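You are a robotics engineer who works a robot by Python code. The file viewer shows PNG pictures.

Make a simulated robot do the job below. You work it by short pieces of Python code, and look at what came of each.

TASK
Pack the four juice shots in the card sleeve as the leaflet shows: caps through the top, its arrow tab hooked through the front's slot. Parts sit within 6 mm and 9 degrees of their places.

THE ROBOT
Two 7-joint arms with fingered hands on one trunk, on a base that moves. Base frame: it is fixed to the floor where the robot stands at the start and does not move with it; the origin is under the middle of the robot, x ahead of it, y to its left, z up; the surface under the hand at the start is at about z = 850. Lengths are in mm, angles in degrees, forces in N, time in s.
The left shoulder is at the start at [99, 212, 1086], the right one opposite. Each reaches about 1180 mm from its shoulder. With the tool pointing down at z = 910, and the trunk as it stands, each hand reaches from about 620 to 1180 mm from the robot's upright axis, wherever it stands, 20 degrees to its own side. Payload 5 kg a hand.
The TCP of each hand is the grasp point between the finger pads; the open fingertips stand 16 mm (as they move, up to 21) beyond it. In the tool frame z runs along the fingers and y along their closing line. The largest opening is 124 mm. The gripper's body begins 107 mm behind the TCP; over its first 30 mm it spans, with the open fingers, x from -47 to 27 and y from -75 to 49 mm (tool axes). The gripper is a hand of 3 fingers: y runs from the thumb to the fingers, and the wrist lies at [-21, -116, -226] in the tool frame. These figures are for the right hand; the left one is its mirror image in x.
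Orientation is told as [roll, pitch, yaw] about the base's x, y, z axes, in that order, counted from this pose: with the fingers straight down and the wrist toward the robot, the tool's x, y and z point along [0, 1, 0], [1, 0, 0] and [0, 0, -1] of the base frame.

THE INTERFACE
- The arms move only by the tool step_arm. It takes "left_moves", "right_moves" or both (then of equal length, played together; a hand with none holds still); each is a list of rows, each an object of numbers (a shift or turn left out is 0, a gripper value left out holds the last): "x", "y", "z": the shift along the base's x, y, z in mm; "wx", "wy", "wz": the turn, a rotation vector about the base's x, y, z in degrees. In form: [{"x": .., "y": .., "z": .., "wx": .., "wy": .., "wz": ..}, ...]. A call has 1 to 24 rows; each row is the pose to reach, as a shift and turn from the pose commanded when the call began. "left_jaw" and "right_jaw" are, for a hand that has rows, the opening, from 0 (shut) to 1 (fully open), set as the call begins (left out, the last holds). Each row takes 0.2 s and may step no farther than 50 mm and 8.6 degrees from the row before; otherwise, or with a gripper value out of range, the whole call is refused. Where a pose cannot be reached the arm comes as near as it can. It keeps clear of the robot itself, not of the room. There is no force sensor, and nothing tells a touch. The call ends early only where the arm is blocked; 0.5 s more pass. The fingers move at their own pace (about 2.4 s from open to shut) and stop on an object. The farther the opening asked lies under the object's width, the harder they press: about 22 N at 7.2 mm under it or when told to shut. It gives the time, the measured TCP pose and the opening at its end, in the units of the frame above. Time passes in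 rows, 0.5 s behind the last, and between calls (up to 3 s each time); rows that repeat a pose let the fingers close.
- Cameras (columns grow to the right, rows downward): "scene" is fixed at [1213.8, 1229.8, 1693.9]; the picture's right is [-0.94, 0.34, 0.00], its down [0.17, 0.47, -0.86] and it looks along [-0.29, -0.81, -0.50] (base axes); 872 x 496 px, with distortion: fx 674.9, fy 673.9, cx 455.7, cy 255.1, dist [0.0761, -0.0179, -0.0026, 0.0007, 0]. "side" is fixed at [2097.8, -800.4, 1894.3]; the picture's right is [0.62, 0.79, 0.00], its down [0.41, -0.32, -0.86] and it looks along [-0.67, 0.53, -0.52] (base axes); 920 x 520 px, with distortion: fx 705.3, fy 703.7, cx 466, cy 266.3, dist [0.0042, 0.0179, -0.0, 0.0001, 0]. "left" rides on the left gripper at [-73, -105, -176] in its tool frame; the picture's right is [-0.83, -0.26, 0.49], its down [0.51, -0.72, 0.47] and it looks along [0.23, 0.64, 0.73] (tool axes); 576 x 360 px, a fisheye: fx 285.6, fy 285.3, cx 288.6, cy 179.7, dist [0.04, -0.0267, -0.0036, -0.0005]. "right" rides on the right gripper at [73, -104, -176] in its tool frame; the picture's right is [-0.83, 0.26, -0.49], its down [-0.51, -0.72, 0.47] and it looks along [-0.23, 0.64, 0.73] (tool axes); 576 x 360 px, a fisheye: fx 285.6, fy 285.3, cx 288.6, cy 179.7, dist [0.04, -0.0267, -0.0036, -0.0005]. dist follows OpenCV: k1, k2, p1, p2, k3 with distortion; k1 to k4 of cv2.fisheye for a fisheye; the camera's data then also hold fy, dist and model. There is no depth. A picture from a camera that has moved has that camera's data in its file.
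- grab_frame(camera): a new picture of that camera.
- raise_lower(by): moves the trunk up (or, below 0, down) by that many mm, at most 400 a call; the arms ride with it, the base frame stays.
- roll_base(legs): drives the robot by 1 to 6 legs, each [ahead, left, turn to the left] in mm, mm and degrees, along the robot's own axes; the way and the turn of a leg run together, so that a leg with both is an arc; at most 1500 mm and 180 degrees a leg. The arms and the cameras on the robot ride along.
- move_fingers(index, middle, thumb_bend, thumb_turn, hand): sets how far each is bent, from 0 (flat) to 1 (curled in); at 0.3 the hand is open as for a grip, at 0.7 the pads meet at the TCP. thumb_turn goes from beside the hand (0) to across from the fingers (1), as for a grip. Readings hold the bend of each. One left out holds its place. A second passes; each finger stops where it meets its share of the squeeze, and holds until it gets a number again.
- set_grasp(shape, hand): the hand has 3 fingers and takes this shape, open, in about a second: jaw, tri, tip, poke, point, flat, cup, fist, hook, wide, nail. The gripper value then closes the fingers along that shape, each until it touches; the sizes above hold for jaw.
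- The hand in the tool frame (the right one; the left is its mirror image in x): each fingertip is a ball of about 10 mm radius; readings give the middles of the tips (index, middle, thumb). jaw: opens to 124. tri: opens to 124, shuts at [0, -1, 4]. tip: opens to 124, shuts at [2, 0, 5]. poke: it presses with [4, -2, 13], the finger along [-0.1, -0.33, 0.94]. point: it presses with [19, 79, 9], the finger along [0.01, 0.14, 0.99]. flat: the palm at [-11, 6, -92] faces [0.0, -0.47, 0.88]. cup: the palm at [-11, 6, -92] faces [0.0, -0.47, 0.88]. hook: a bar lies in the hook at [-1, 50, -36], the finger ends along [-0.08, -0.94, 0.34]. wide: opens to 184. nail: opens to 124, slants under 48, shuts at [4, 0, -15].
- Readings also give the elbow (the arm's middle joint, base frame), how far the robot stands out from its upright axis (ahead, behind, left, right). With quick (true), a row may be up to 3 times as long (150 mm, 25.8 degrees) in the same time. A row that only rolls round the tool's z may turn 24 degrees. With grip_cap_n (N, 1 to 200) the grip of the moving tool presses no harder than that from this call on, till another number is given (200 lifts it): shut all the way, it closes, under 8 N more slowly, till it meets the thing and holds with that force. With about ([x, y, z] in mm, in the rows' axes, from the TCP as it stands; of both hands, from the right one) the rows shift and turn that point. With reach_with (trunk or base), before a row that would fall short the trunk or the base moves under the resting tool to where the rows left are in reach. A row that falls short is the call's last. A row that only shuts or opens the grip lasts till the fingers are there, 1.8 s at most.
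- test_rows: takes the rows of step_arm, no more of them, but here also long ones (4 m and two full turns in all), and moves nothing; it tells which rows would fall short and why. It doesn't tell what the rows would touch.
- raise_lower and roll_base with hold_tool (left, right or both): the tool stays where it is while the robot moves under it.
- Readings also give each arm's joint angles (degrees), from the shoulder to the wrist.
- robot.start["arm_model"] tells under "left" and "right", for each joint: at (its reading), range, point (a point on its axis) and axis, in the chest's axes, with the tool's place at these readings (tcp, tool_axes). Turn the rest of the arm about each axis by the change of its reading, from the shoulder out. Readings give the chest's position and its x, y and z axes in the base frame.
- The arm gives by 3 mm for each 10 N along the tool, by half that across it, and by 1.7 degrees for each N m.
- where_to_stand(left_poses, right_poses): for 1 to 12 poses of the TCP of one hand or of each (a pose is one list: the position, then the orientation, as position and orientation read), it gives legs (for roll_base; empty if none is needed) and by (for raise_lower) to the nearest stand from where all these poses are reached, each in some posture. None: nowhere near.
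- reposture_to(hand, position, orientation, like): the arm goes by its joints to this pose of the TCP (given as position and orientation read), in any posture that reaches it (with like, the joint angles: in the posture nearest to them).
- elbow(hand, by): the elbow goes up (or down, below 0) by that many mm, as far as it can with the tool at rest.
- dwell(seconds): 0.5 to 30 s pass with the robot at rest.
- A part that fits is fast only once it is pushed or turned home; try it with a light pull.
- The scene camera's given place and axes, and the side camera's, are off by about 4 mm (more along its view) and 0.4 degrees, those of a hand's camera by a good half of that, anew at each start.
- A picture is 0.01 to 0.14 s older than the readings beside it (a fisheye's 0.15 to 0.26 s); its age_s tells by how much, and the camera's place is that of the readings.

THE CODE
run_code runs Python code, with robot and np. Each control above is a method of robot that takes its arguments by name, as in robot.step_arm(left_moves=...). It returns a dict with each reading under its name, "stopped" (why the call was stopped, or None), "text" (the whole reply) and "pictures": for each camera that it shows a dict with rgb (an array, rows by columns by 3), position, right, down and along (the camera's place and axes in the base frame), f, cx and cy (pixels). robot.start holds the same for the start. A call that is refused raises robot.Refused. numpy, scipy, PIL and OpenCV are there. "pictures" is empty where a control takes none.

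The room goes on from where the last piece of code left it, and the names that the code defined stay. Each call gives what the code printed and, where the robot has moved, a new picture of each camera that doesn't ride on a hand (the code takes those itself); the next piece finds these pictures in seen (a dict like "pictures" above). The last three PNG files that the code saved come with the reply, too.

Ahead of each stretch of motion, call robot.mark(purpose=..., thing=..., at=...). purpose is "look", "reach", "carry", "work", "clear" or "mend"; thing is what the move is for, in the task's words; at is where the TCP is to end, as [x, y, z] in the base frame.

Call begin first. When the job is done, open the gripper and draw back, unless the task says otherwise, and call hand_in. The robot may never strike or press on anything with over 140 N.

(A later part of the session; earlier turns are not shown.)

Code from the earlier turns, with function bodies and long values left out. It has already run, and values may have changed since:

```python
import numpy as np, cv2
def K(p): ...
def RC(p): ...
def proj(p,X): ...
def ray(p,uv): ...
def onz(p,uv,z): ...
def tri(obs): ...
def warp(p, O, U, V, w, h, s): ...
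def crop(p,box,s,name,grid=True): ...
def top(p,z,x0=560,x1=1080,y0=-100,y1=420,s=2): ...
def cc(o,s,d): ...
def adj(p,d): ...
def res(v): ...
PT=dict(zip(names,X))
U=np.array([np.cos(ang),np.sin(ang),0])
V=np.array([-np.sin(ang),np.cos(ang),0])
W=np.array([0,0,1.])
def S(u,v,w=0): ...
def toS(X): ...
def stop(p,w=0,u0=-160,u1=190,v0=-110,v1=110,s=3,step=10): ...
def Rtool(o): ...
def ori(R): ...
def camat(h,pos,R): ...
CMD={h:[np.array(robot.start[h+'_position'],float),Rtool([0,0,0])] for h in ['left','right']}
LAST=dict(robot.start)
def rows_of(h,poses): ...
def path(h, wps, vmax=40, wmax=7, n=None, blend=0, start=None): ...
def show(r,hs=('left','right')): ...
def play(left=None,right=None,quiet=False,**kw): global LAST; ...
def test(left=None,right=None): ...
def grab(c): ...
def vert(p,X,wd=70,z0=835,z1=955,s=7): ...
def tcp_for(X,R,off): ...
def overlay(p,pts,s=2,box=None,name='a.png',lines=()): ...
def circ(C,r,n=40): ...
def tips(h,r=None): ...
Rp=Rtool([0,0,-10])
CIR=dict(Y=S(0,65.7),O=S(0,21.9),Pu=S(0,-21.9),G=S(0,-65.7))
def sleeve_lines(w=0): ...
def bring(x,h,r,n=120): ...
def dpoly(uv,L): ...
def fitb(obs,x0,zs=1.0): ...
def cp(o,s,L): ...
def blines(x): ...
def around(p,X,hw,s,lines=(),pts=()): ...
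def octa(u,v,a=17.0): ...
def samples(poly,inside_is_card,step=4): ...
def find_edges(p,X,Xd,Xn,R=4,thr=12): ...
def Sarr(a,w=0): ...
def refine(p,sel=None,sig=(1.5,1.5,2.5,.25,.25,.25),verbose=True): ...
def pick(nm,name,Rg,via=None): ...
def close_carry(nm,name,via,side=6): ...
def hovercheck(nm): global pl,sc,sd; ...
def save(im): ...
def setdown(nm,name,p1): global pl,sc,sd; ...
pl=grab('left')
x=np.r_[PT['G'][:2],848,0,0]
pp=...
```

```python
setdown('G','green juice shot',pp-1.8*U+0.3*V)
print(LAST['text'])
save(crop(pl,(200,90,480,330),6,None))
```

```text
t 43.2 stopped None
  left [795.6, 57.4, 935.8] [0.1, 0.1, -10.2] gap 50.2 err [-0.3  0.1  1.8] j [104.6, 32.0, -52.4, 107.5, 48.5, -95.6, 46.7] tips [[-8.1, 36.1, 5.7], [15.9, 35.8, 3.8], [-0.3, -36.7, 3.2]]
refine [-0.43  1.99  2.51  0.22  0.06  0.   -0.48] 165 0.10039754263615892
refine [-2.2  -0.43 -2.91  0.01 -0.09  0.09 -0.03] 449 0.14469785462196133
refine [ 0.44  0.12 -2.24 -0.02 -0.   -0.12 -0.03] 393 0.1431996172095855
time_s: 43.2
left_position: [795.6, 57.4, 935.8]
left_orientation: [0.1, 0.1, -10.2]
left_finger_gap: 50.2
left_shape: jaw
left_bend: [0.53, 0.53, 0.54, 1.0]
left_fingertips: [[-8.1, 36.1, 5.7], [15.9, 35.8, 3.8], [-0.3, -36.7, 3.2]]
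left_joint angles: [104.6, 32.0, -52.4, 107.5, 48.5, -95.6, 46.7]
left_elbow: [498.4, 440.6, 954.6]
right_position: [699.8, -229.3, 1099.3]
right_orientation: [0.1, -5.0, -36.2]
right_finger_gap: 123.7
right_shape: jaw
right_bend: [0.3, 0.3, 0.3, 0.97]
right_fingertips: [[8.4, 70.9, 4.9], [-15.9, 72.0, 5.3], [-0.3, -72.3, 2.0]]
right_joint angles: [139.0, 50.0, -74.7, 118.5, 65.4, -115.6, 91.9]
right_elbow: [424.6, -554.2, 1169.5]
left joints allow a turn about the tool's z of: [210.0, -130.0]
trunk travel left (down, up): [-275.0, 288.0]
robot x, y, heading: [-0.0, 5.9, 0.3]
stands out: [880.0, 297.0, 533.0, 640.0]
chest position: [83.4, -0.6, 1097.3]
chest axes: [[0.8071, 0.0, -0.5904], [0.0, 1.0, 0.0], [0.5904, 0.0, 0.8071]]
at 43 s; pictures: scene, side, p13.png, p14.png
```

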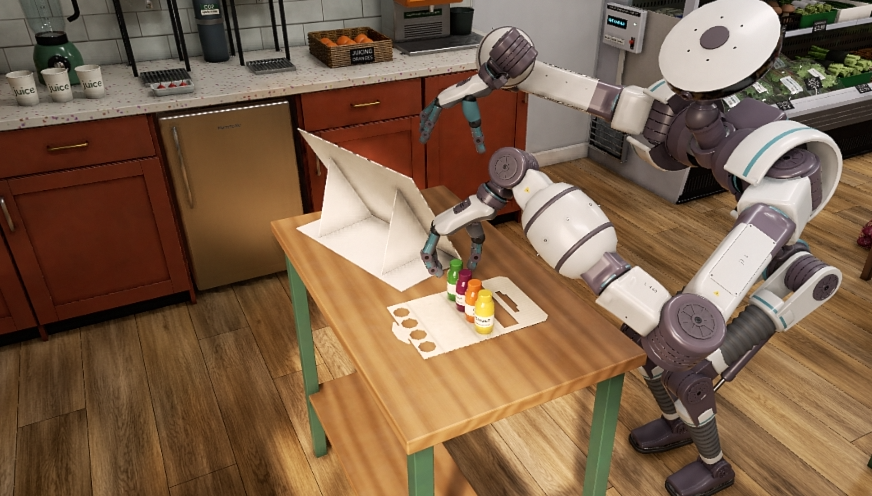

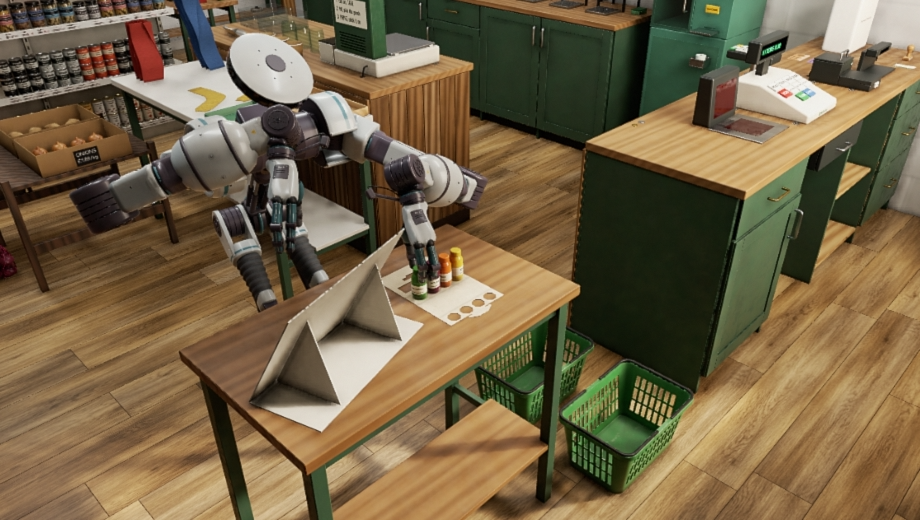

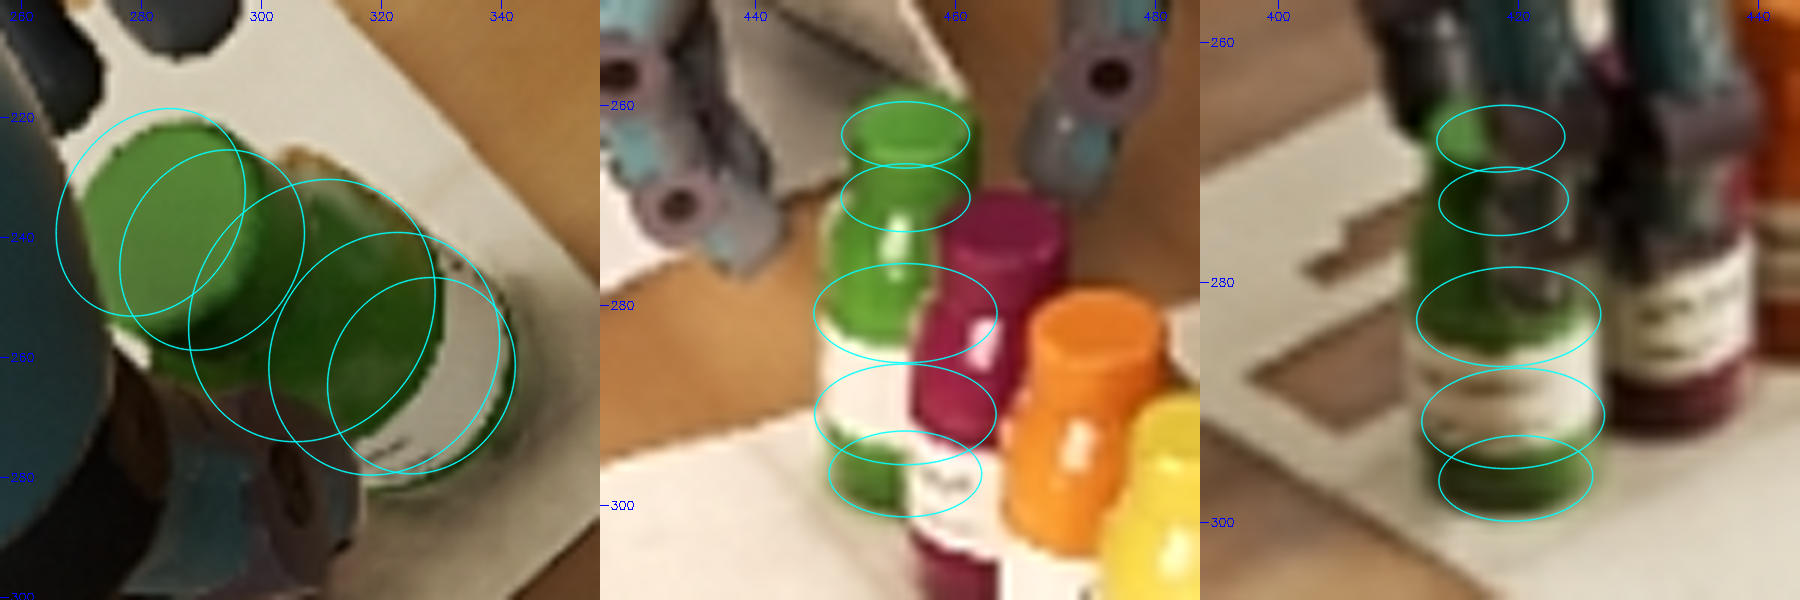

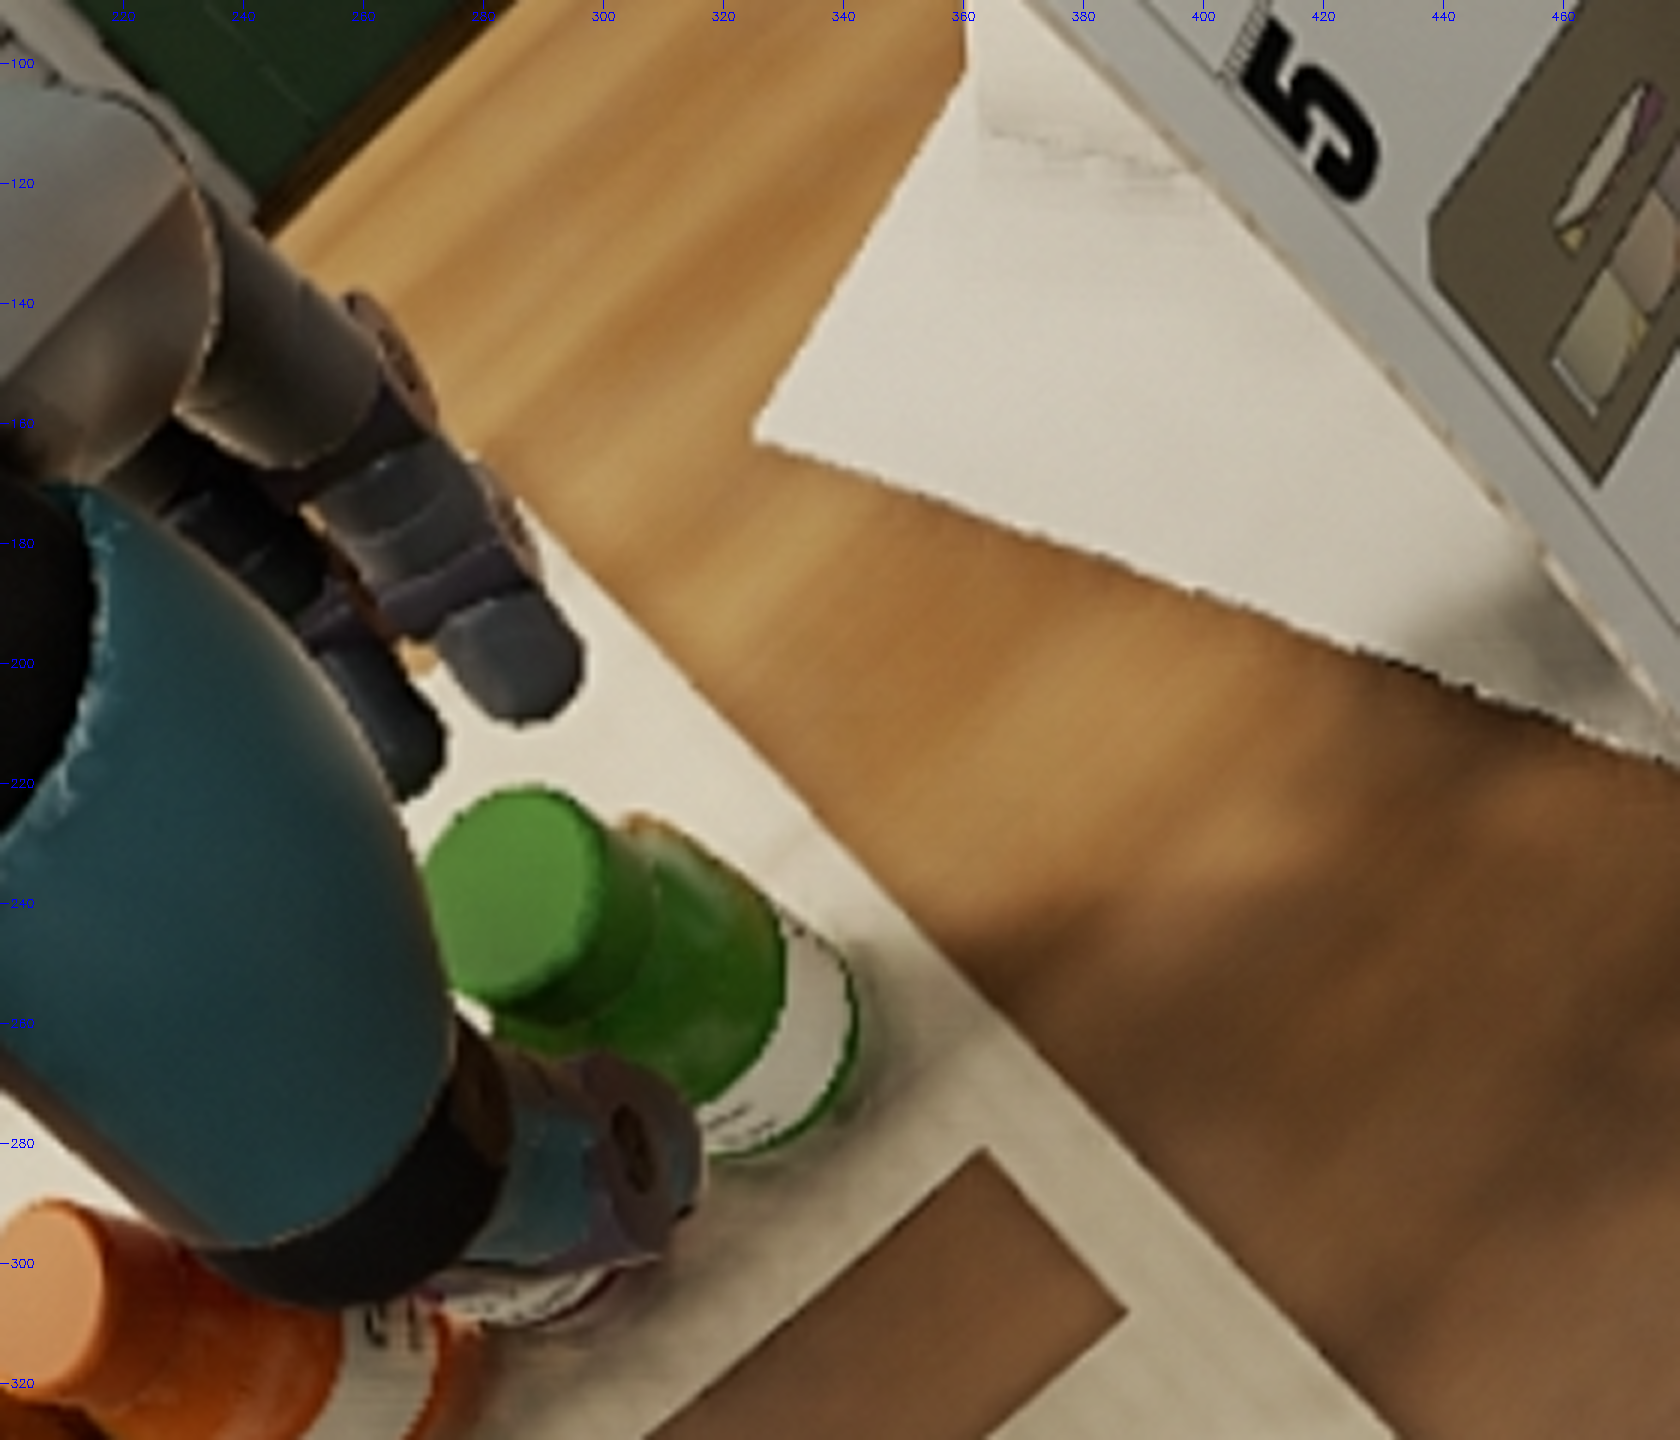

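```python
pl=refine(grab('left')); sc=refine(grab('scene')); sd=refine(grab('side'))
L=[circ(CIR[n]+0.5*U+[0,0,89],14) for n in CIR]
x=np.r_[CIR['G']+0.5*U,0,0]; C=x[:3]+[0,0,45]
save(np.hstack([around(pl,C,50,6,blines(x)),around(sc,C,30,10,blines(x)),around(sd,C,25,12,blines(x))]))
def capview(p,w=89.5,s=6):
    im=stop(p,w=w,u0=-35,u1=35,v0=-100,v1=100,s=s)
    for v in (65.7,21.9,-21.9,-65.7): cv2.circle(im,(int((100-v)*s),int((35-.5)*s)),int(14*s),(0,255,255),1)
    return im
save(np.vstack([capview(p) for p in (pl,sc,sd)]))
```

```text
refine [-0.45  1.89  2.58  0.24  0.06 -0.   -0.48] 167 0.10700260718698812
refine [-2.47 -0.48 -2.93  0.01 -0.1   0.09 -0.02] 450 0.13462077654100024
refine [ 0.46  0.11 -2.22 -0.02 -0.   -0.11 -0.03] 394 0.1444289715203703
at 43 s; pictures: p15.png, p16.png
```

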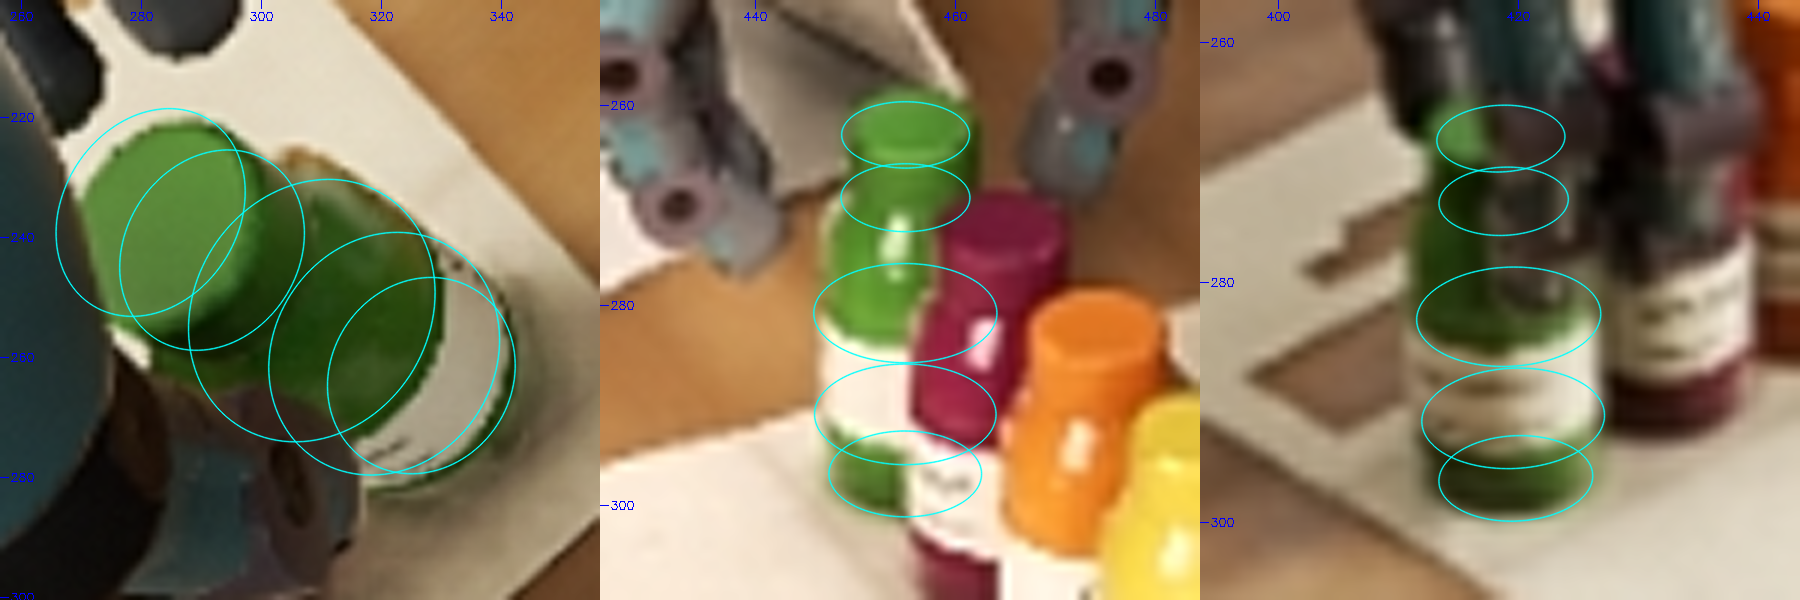

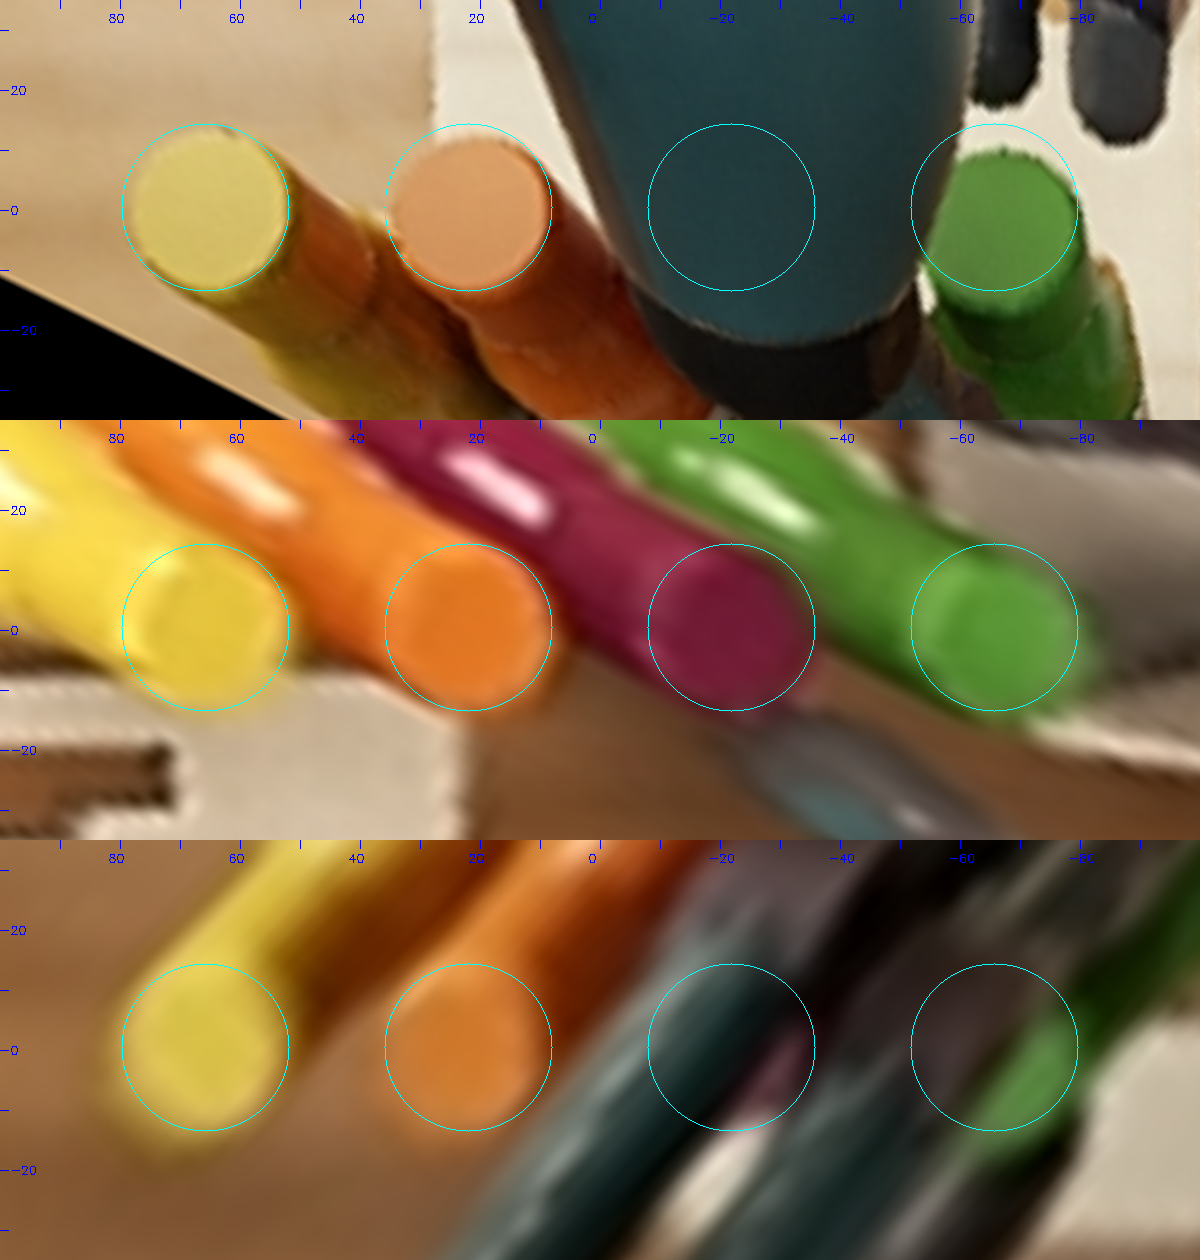

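```python
Rn=Rtool([0,0,7])
p0=CMD['left'][0]
robot.mark(purpose='reach',thing="the sleeve's top panel",at=S(149.5,69.7,0).tolist())
mid=S(60,-10,135)
r=play(left=path('left',[(p0+[0,0,42],Rp),(mid,Rtool([0,0,-3]))],vmax=32,blend=0.7))
r=robot.set_grasp(shape='nail',hand='left'); LAST=r; show(r,['left'])
ps=path('left',[(S(140,62,75),Rn),(S(149.5,69.7,22),Rn)],vmax=22,blend=0.8)
print(len(ps),test(left=ps))
r=play(left=ps,left_jaw=0.16); print(r['left_elbow'],r['left_bend'])
pl=refine(grab('left')); sc=refine(grab('scene')); sd=refine(grab('side'))
T=tips('left'); C=T[[0,2]].mean(0); print(toS(T))
save(np.hstack([around(pl,C,70,7,pts=T),around(sc,C,35,14,pts=T)]))
save(around(sd,C,35,14,pts=T))
```

```text
t 44.7 stopped None
  left [850.5, 123.9, 984.3] [-0.3, 0.0, -3.2] gap 50.1 err [1.2 1.3 0.3] j [109.1, 33.8, -50.5, 99.2, 49.8, -96.1, 44.6] tips [[-8.1, 36.1, 5.7], [15.9, 35.8, 3.8], [-0.3, -36.7, 3.2]]
t 45.6 stopped None
  left [850.5, 123.6, 984.1] [-0.2, -0.1, -3.2] gap 123.4 err [1.2 1.  0.1] j [109.1, 33.8, -50.6, 99.3, 49.7, -96.1, 44.7] tips [[-0.5, 71.1, 3.1], [13.1, -3.2, -53.0], [-1.0, -71.6, 2.2]]
10 every row is in reach
left fingertips at the last pose, as now bent (base frame): [[999.0, 222.0, 869.0], [924.0, 226.0, 925.0], [857.0, 204.0, 870.0]]
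t 48.1 stopped None
  left [927.4, 212.6, 873.8] [0.0, 0.2, 6.7] gap 21.2 err [-0.9 -0.1  2.8] j [102.9, 36.0, -52.1, 87.8, 42.3, -85.7, 44.1] tips [[-5.4, 18.9, -14.0], [12.8, -3.7, -56.4], [-3.0, -21.9, -16.8]]
[477.4, 468.6, 950.3] [0.73, 0.93, 0.5, 1.0]
refine [ 0.71  0.13  0.56 -0.02  0.07  0.02 -0.17] 191 0.16559090178540073
refine [-0.93 -0.19 -1.69  0.   -0.05  0.04 -0.06] 304 0.17726349844399356
refine [ 0.37  0.21 -2.12 -0.02 -0.   -0.09 -0.03] 411 0.134717293916976
[[167.47  64.23  38.73]
 [145.12  82.56  81.21]
 [126.69  66.87  41.68]]
at 48 s; pictures: scene, side, p17.png, p18.png
```

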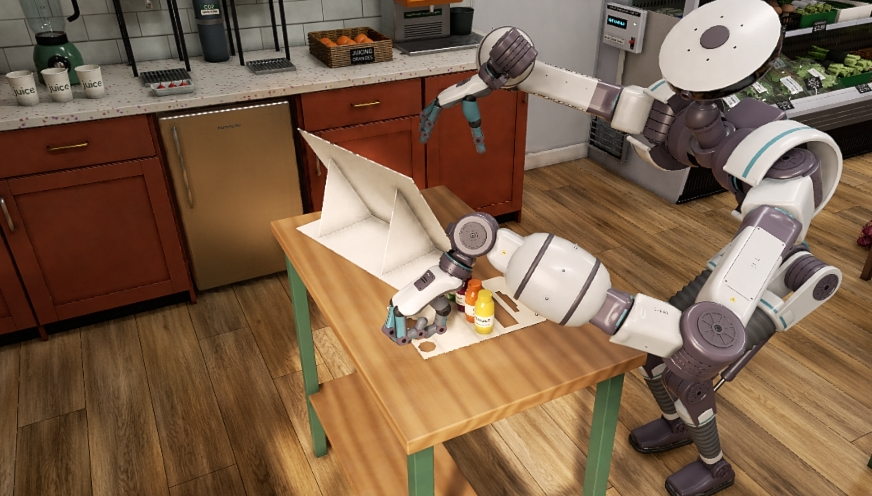

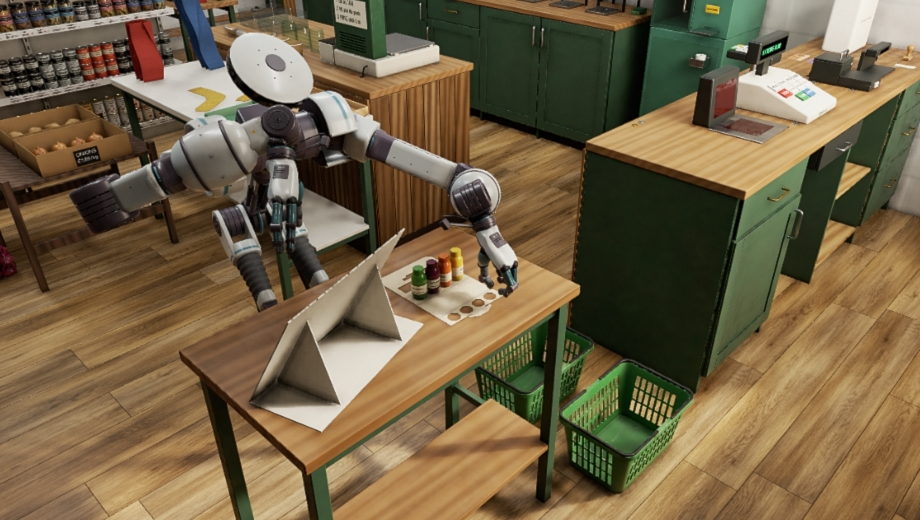

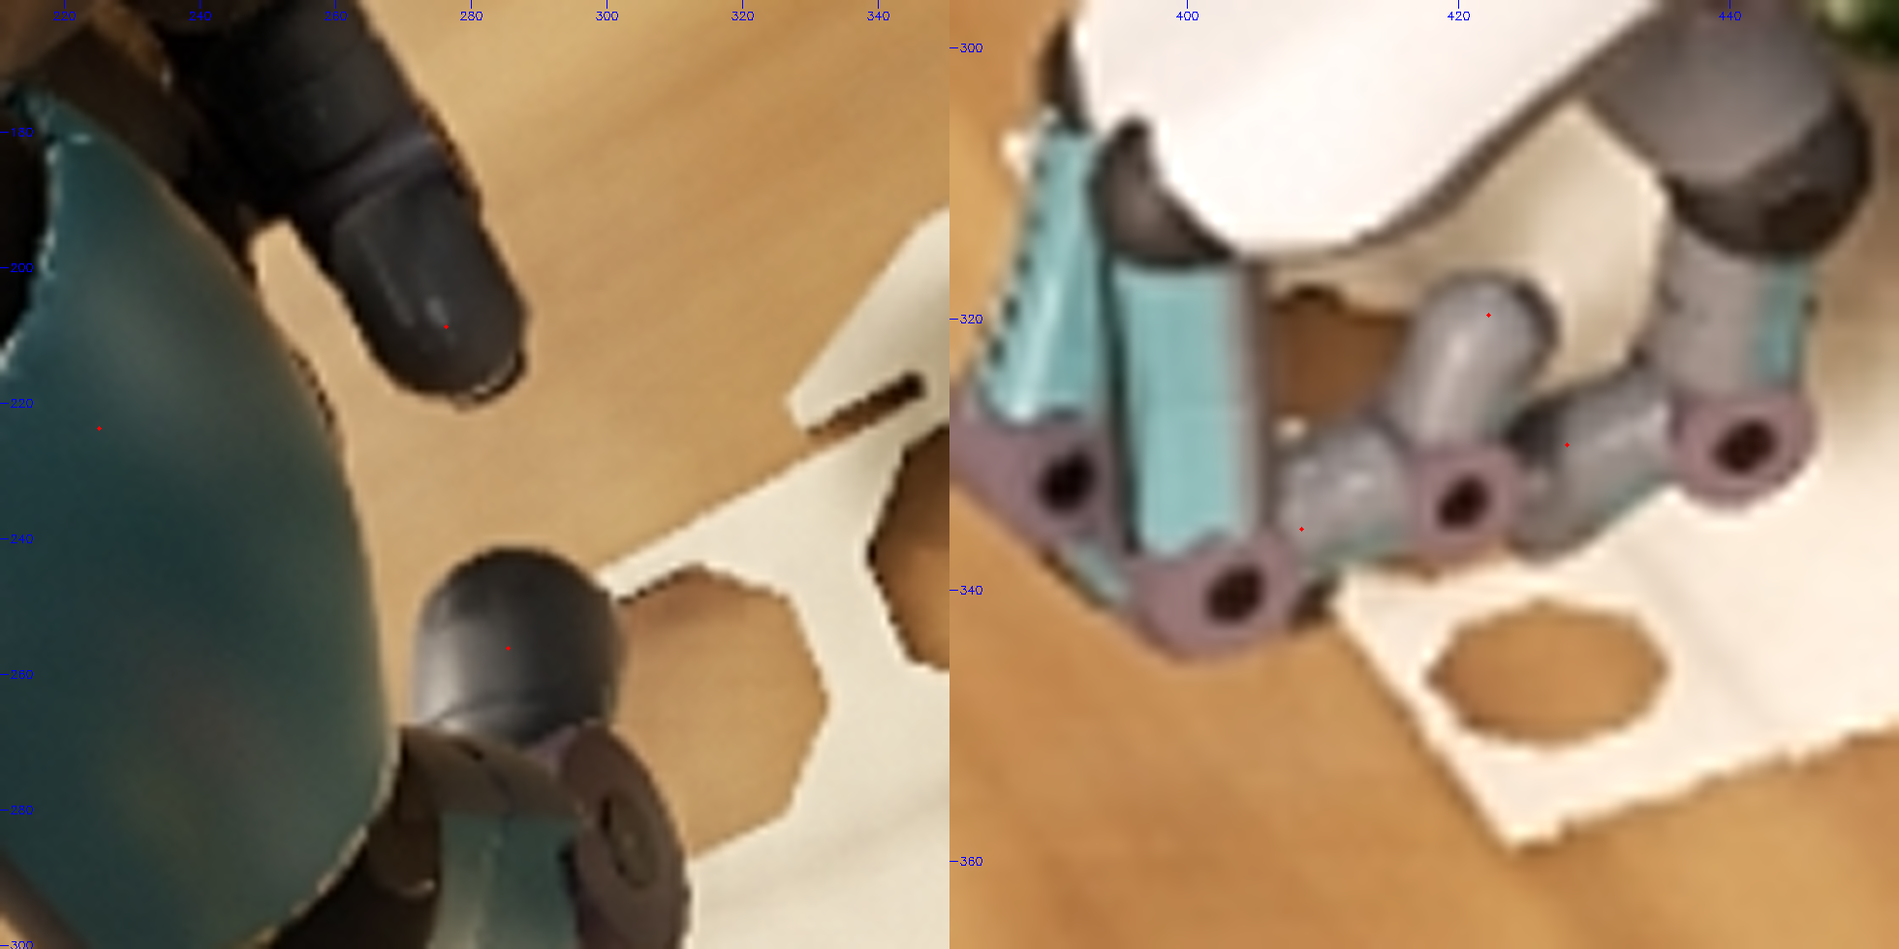

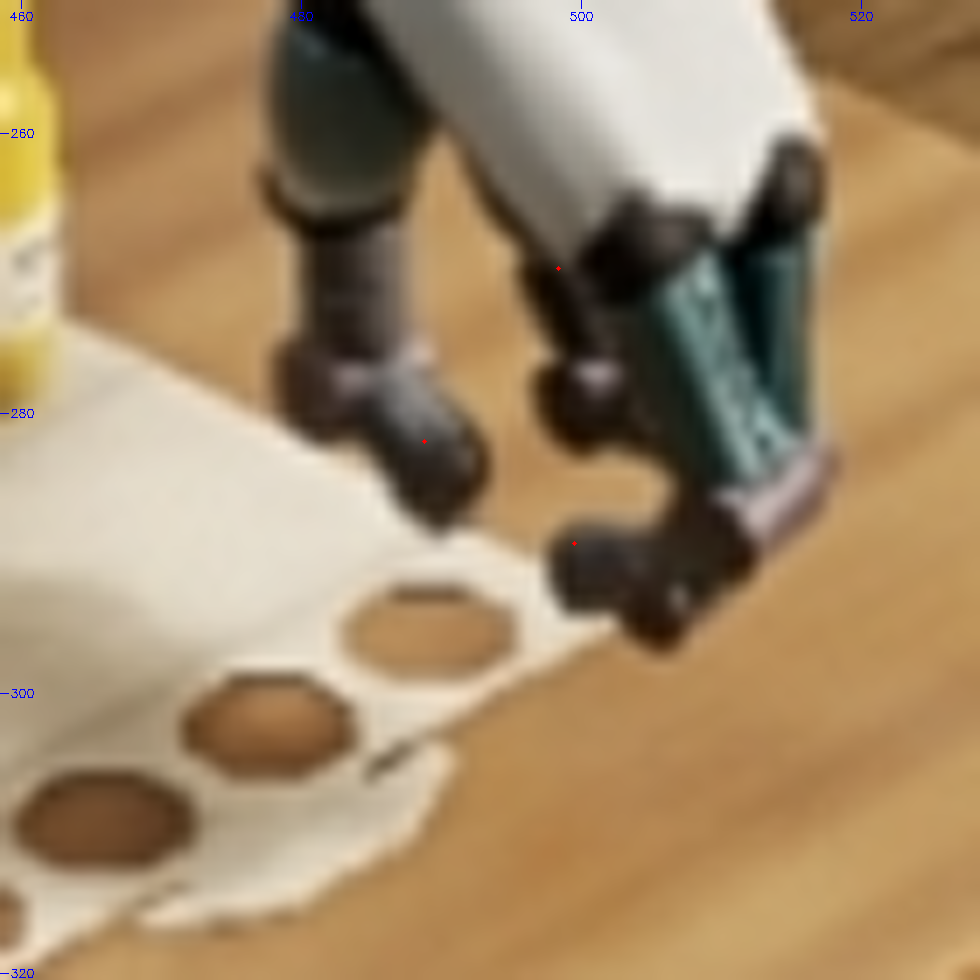

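```python
def prof(p,v,u0=90,u1=220,w0=0,w1=90,s=7,pts=(),rad=10):
    im=warp(p,S(u0,v,w1),U,-W,u1-u0,w1-w0,s).copy()
    for u in range((u0//10+1)*10,u1,10):
        X=int((u-u0)*s); cv2.line(im,(X,0),(X,8),(0,0,255),1); cv2.putText(im,str(u),(X-12,22),0,0.4,(0,0,255),1)
    for w in range((w0//10+1)*10,w1,10):
        Y=int((w1-w)*s); cv2.line(im,(0,Y),(8,Y),(0,0,255),1); cv2.putText(im,str(w),(10,Y+4),0,0.4,(0,0,255),1)
    for q in pts:
        q=toS(q); cv2.circle(im,(int((q[0]-u0)*s),int((w1-q[2])*s)),int(rad*s),(0,255,255),1)
    return im
g=lambda im:(255*(im/255.)**0.55).astype(np.uint8)
save(np.hstack([g(prof(sc,65,pts=T[[0,2]])),g(prof(sd,65,pts=T[[0,2]]))]))
save(g(crop(pl,(240,170,320,290),12,None)))
```

```text
at 48 s; pictures: p19.png, p20.png
```

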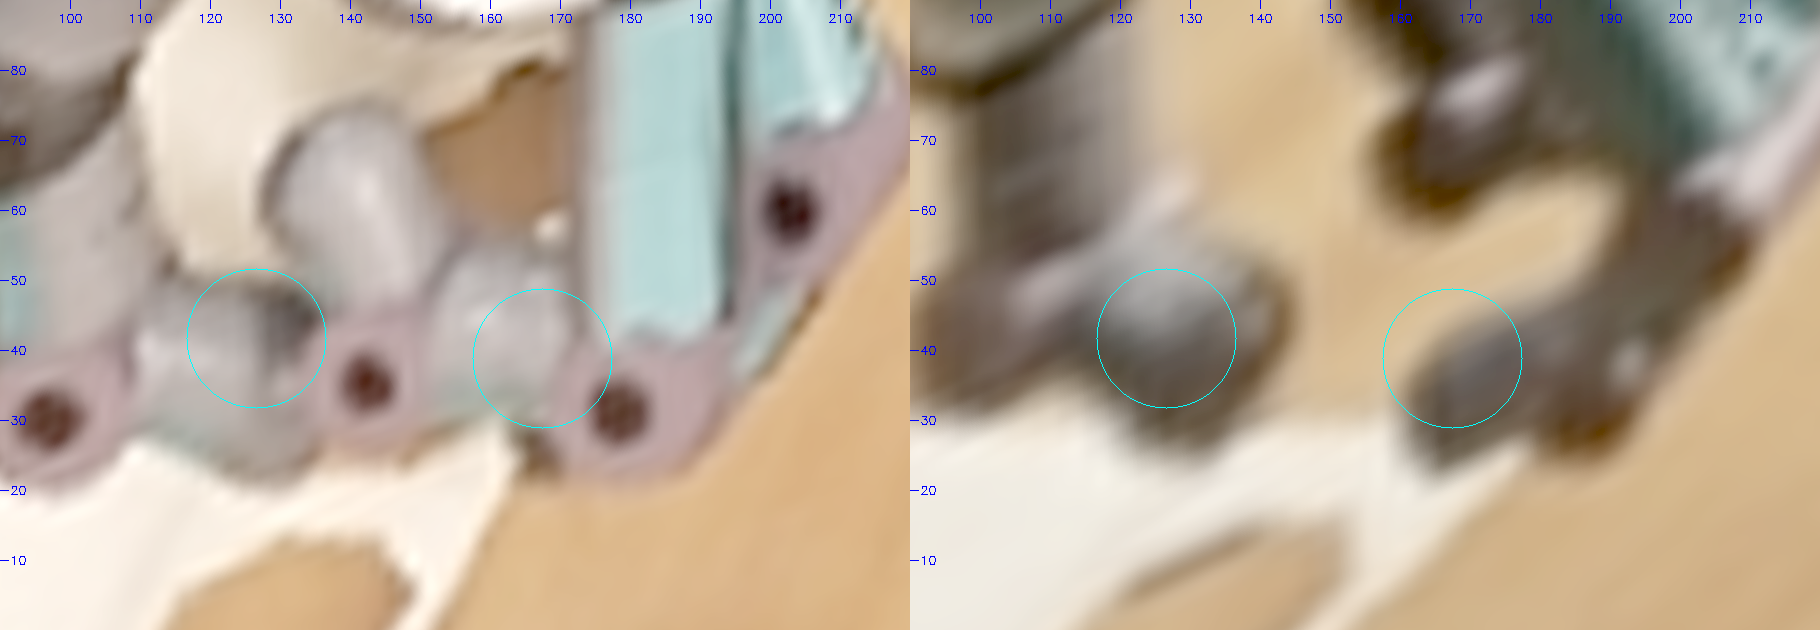

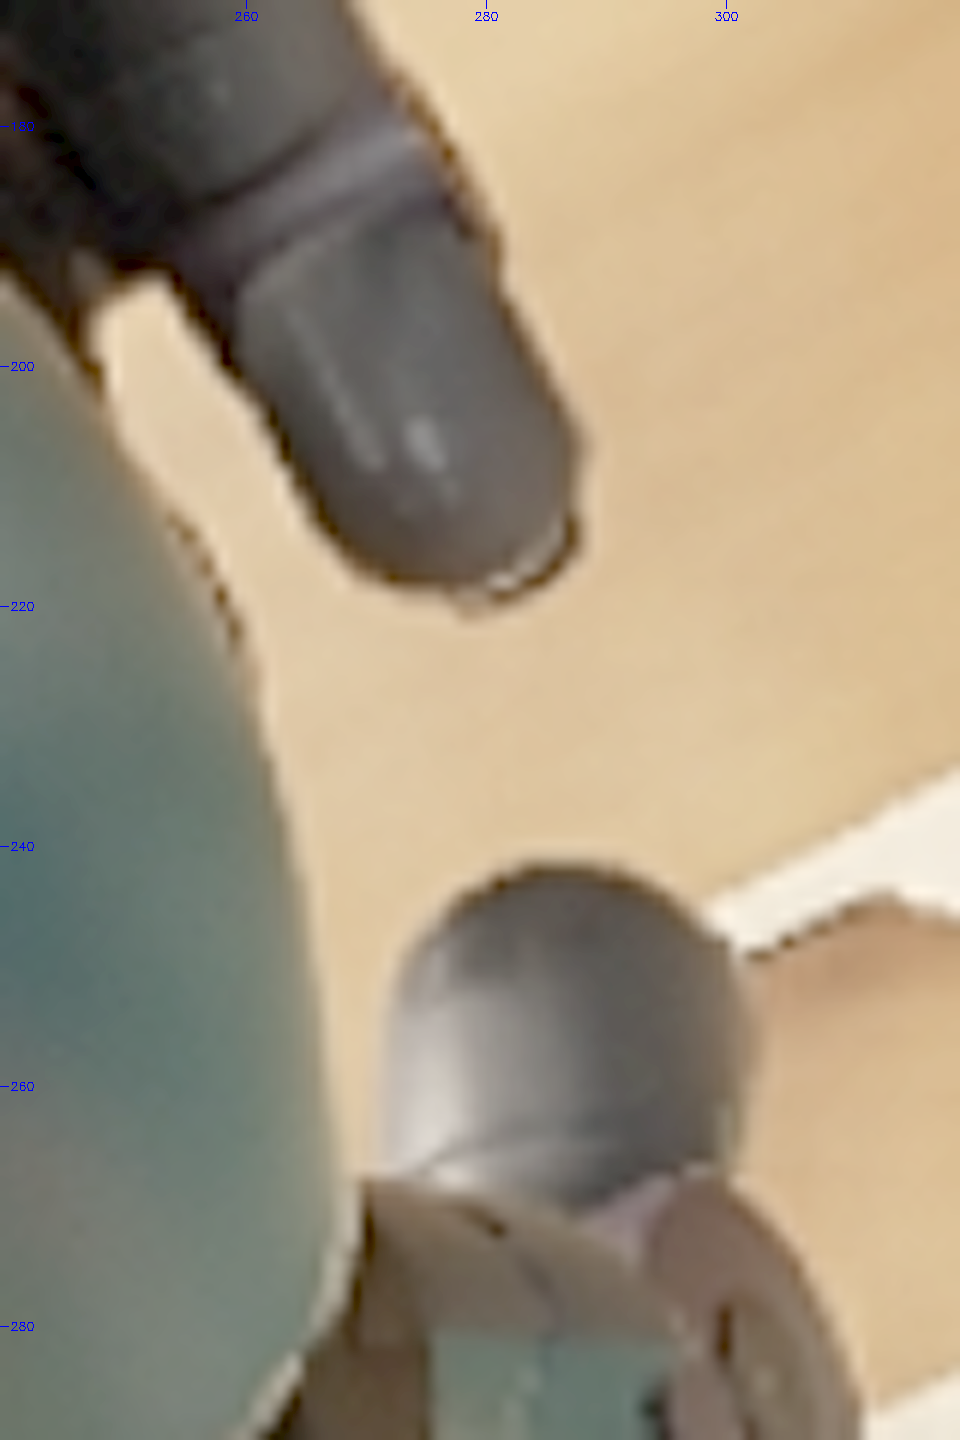

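```python
def totool(h,X,r=None):
    r=r or LAST; return (np.array(X)-r[h+'_position'])@Rtool(r[h+'_orientation'])
plr=grab('left')
for vv in (62,64.2,66):
    d=ray(plr,[(283.5,218.3)])[0]; t=(vv-toS(plr['position'])[1])/(d@V); X=plr['position']+t*d; print(vv,toS(X),totool('left',X))
print(tri([(pl,(283.5,218.3)),(sd,proj(sd,S(165.5,65,23))[0])])); 
X=tri([(pl,(283.5,218.3)),(sd,proj(sd,S(165.5,65,23))[0])])[0]; print(toS(X),totool('left',X))
# centres of the round tips
for a,b in [((276.5,207.5),S(172,65,36)),((286.5,257),S(130,65,41))]:
    X,e=tri([(pl,a),(sd,proj(sd,b)[0])]); print(toS(X),totool('left',X),e)
print(toS(LAST['left_position']))
```

```text
62 [157.66  62.    37.44] [ -7.69   9.11 -12.67]
64.2 [161.51  64.2   31.87] [-5.47 12.96 -7.12]
66 [164.66  66.    27.32] [-3.65 16.12 -2.58]
(array([945.17, 210.98, 872.53]), [array([1.4, 0.4]), array([ 0.4, -0.2])])
[165.99  65.96  23.53] [-3.68 17.47  1.21]
[171.22  65.7   34.96] [ -3.91  22.66 -10.24] [array([-0.4,  0.3]), array([-0. ,  0.1])]
[127.37  67.98  38.24] [ -1.89 -21.22 -13.37] [array([-0.2,  0.3]), array([0. , 0.1])]
[148.55  69.74  24.8 ]
at 48 s; pictures: none, as the robot has not moved
```

```python
Rn=Rtool([0,0,1])
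pn=S(160.5,19.3,0)
robot.mark(purpose='reach',thing="the sleeve's arrow tab",at=pn.tolist())
r=play(left=path('left',[(pn+[0,0,16],Rn),(pn+[0,0,4],Rn)],vmax=14,blend=0.8),left_jaw=0.24); print(r['left_elbow'],r['left_bend'])
def look3(h='left',hw=70):
    global pl,sc,sd,T
    pl=grab(h); sc=adj(grab('scene'),SCD); sd=adj(grab('side'),SDD)
    T=tips(h); C=T[[0,2]].mean(0); print('tips',toS(T).round(1).tolist(),'tcp',toS(LAST[h+'_position']))
    save(np.hstack([g(around(pl,C,hw,490//hw*1,pts=T)),g(around(sd,C,35,14,pts=T))]))
SCD=np.array([-2.1,-0.4,-3.0,0.01,-0.09,0.09]); SDD=np.array([0.3,0.15,-2.4,-0.02,-0.005,-0.13])
look3(); pl2=refine(pl)
```

```text
t 49.8 stopped None
  left [947.1, 162.1, 852.4] [0.0, 0.1, 1.1] gap 30.1 err [ 1.7 -1.9 -0.6] j [103.4, 31.8, -54.1, 84.1, 42.5, -82.0, 40.6] tips [[-3.9, 24.5, -14.0], [13.2, -5.2, -56.1], [-2.4, -26.1, -17.9]]
[496.6, 438.6, 943.1] [0.71, 0.93, 0.5, 1.0]
tips [[185.9, 10.8, 17.4], [158.2, 30.9, 59.5], [135.7, 17.5, 21.3]] tcp [161.92  17.21   3.4 ]
refine [-1.05 -0.14 -0.79 -0.1   0.33  0.11 -0.22] 162 0.20653890746756237
at 50 s; pictures: scene, side, p21.png
```

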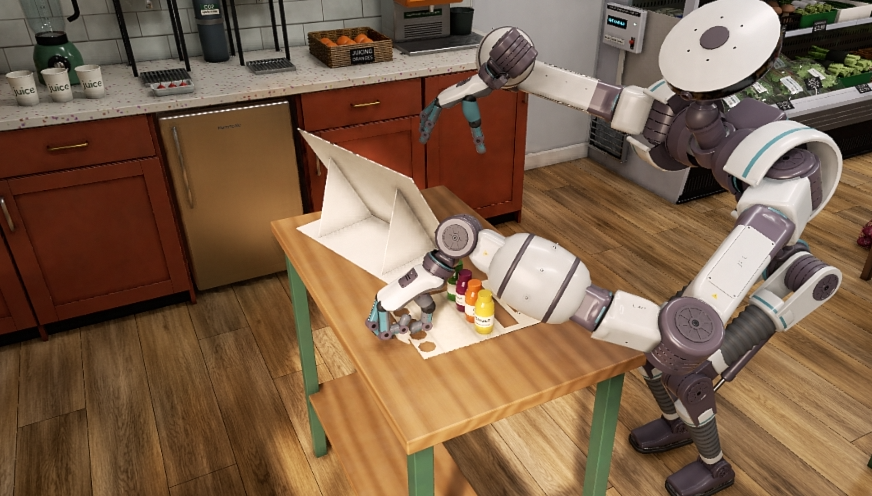

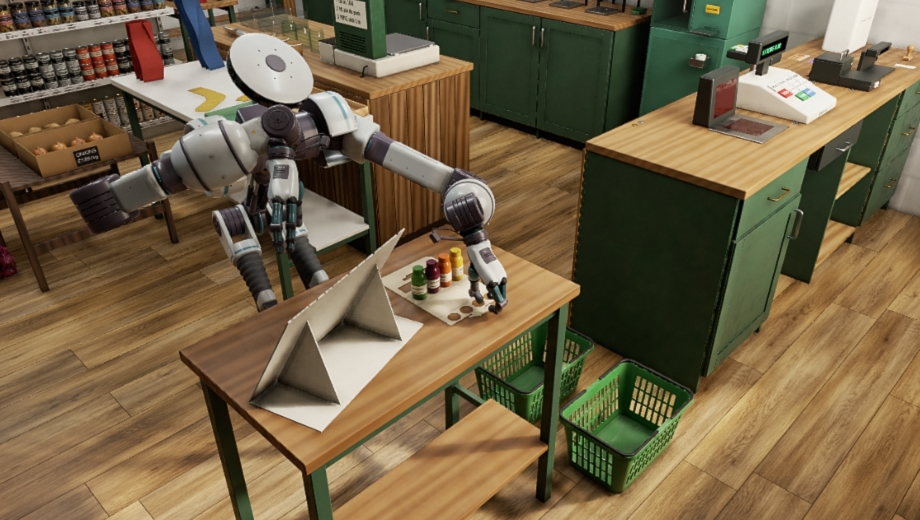

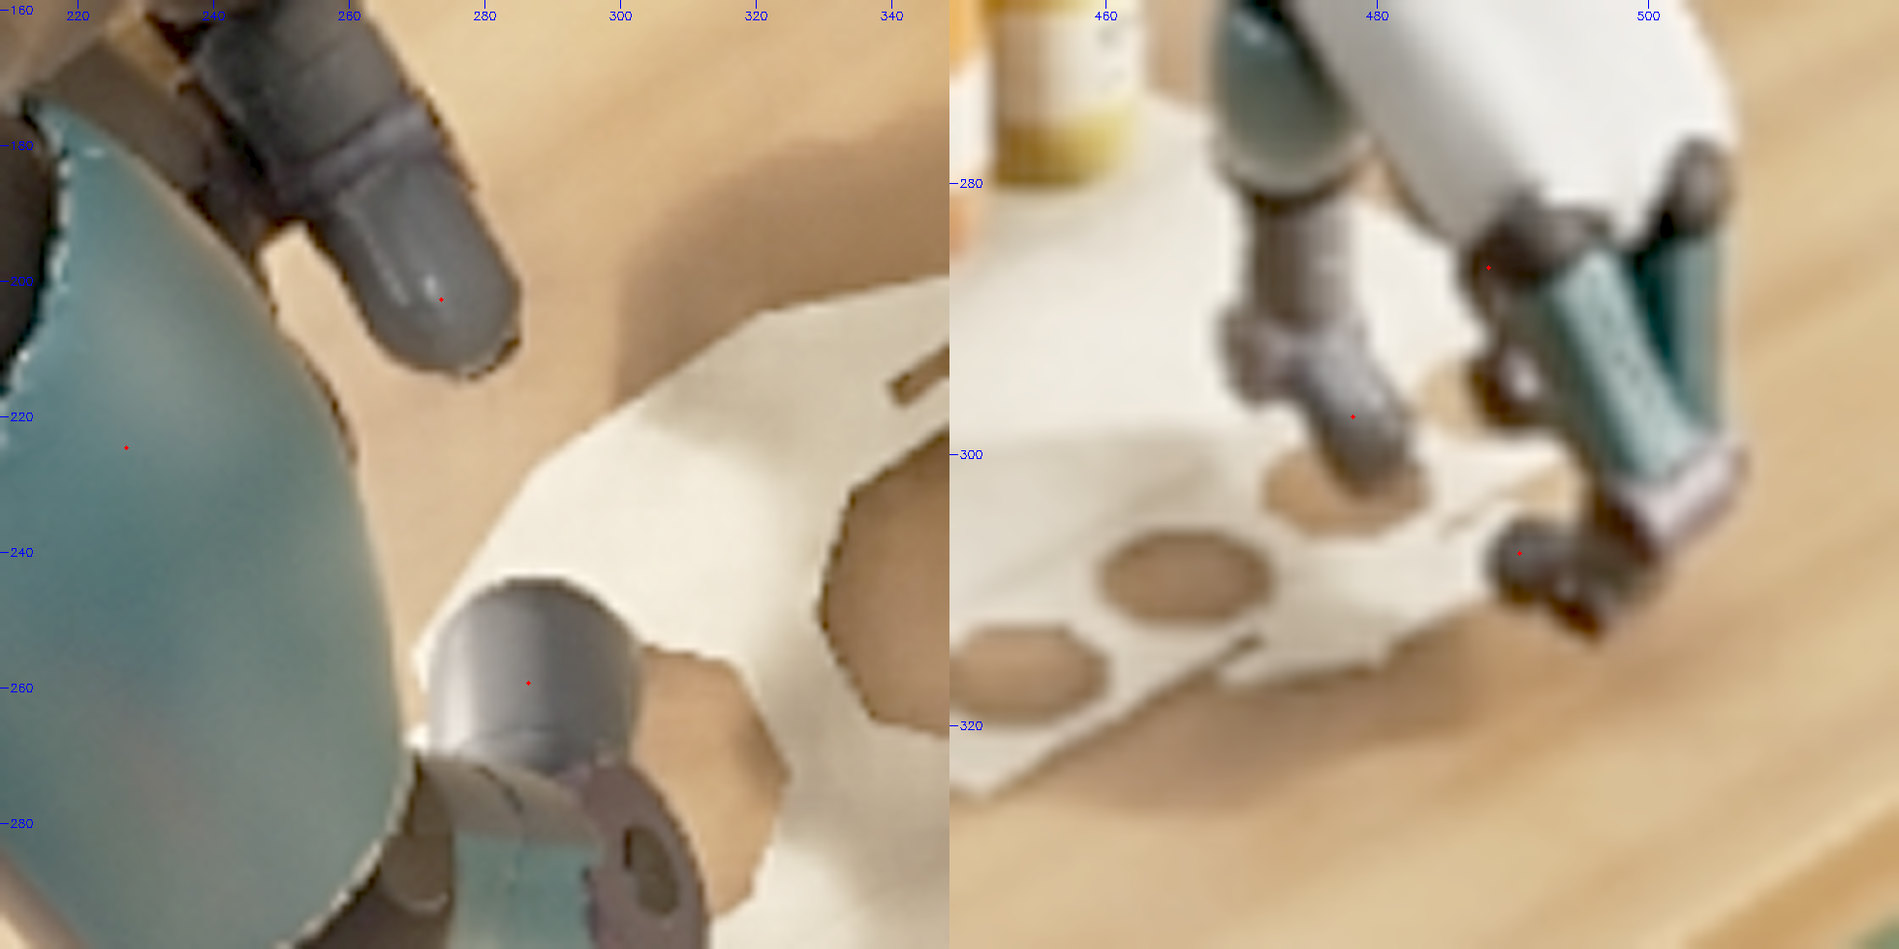

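```python
pn=S(159.7,20.5,-4.5)
r=play(left=path('left',[(pn,Rn)],n=4)+[(pn,Rn)]); print(r['left_bend'])
look3(); pl2=refine(pl); print(toS(pl2['position']),toS(pl['position']))
```

```text
t 50.8 stopped None
  left [944.5, 165.4, 845.2] [0.0, 0.0, 1.2] gap 30.1 err [0.  0.3 0.7] j [102.7, 32.0, -54.1, 84.4, 42.2, -81.5, 40.7] tips [[-4.8, 25.2, -14.8], [13.2, -5.2, -56.1], [-2.4, -26.1, -17.9]]
[0.71, 0.93, 0.5, 1.0]
tips [[184.3, 13.5, 11.0], [155.9, 34.5, 52.3], [133.5, 21.1, 14.1]] tcp [159.75  20.81  -3.8 ]
refine [-1.02  0.4  -0.06 -0.08  0.12  0.07 -0.25] 167 0.24139825521527536
[ 45.78 -41.69 175.39] [ 45.73 -42.72 175.03]
at 51 s; pictures: scene, side, p22.png
```

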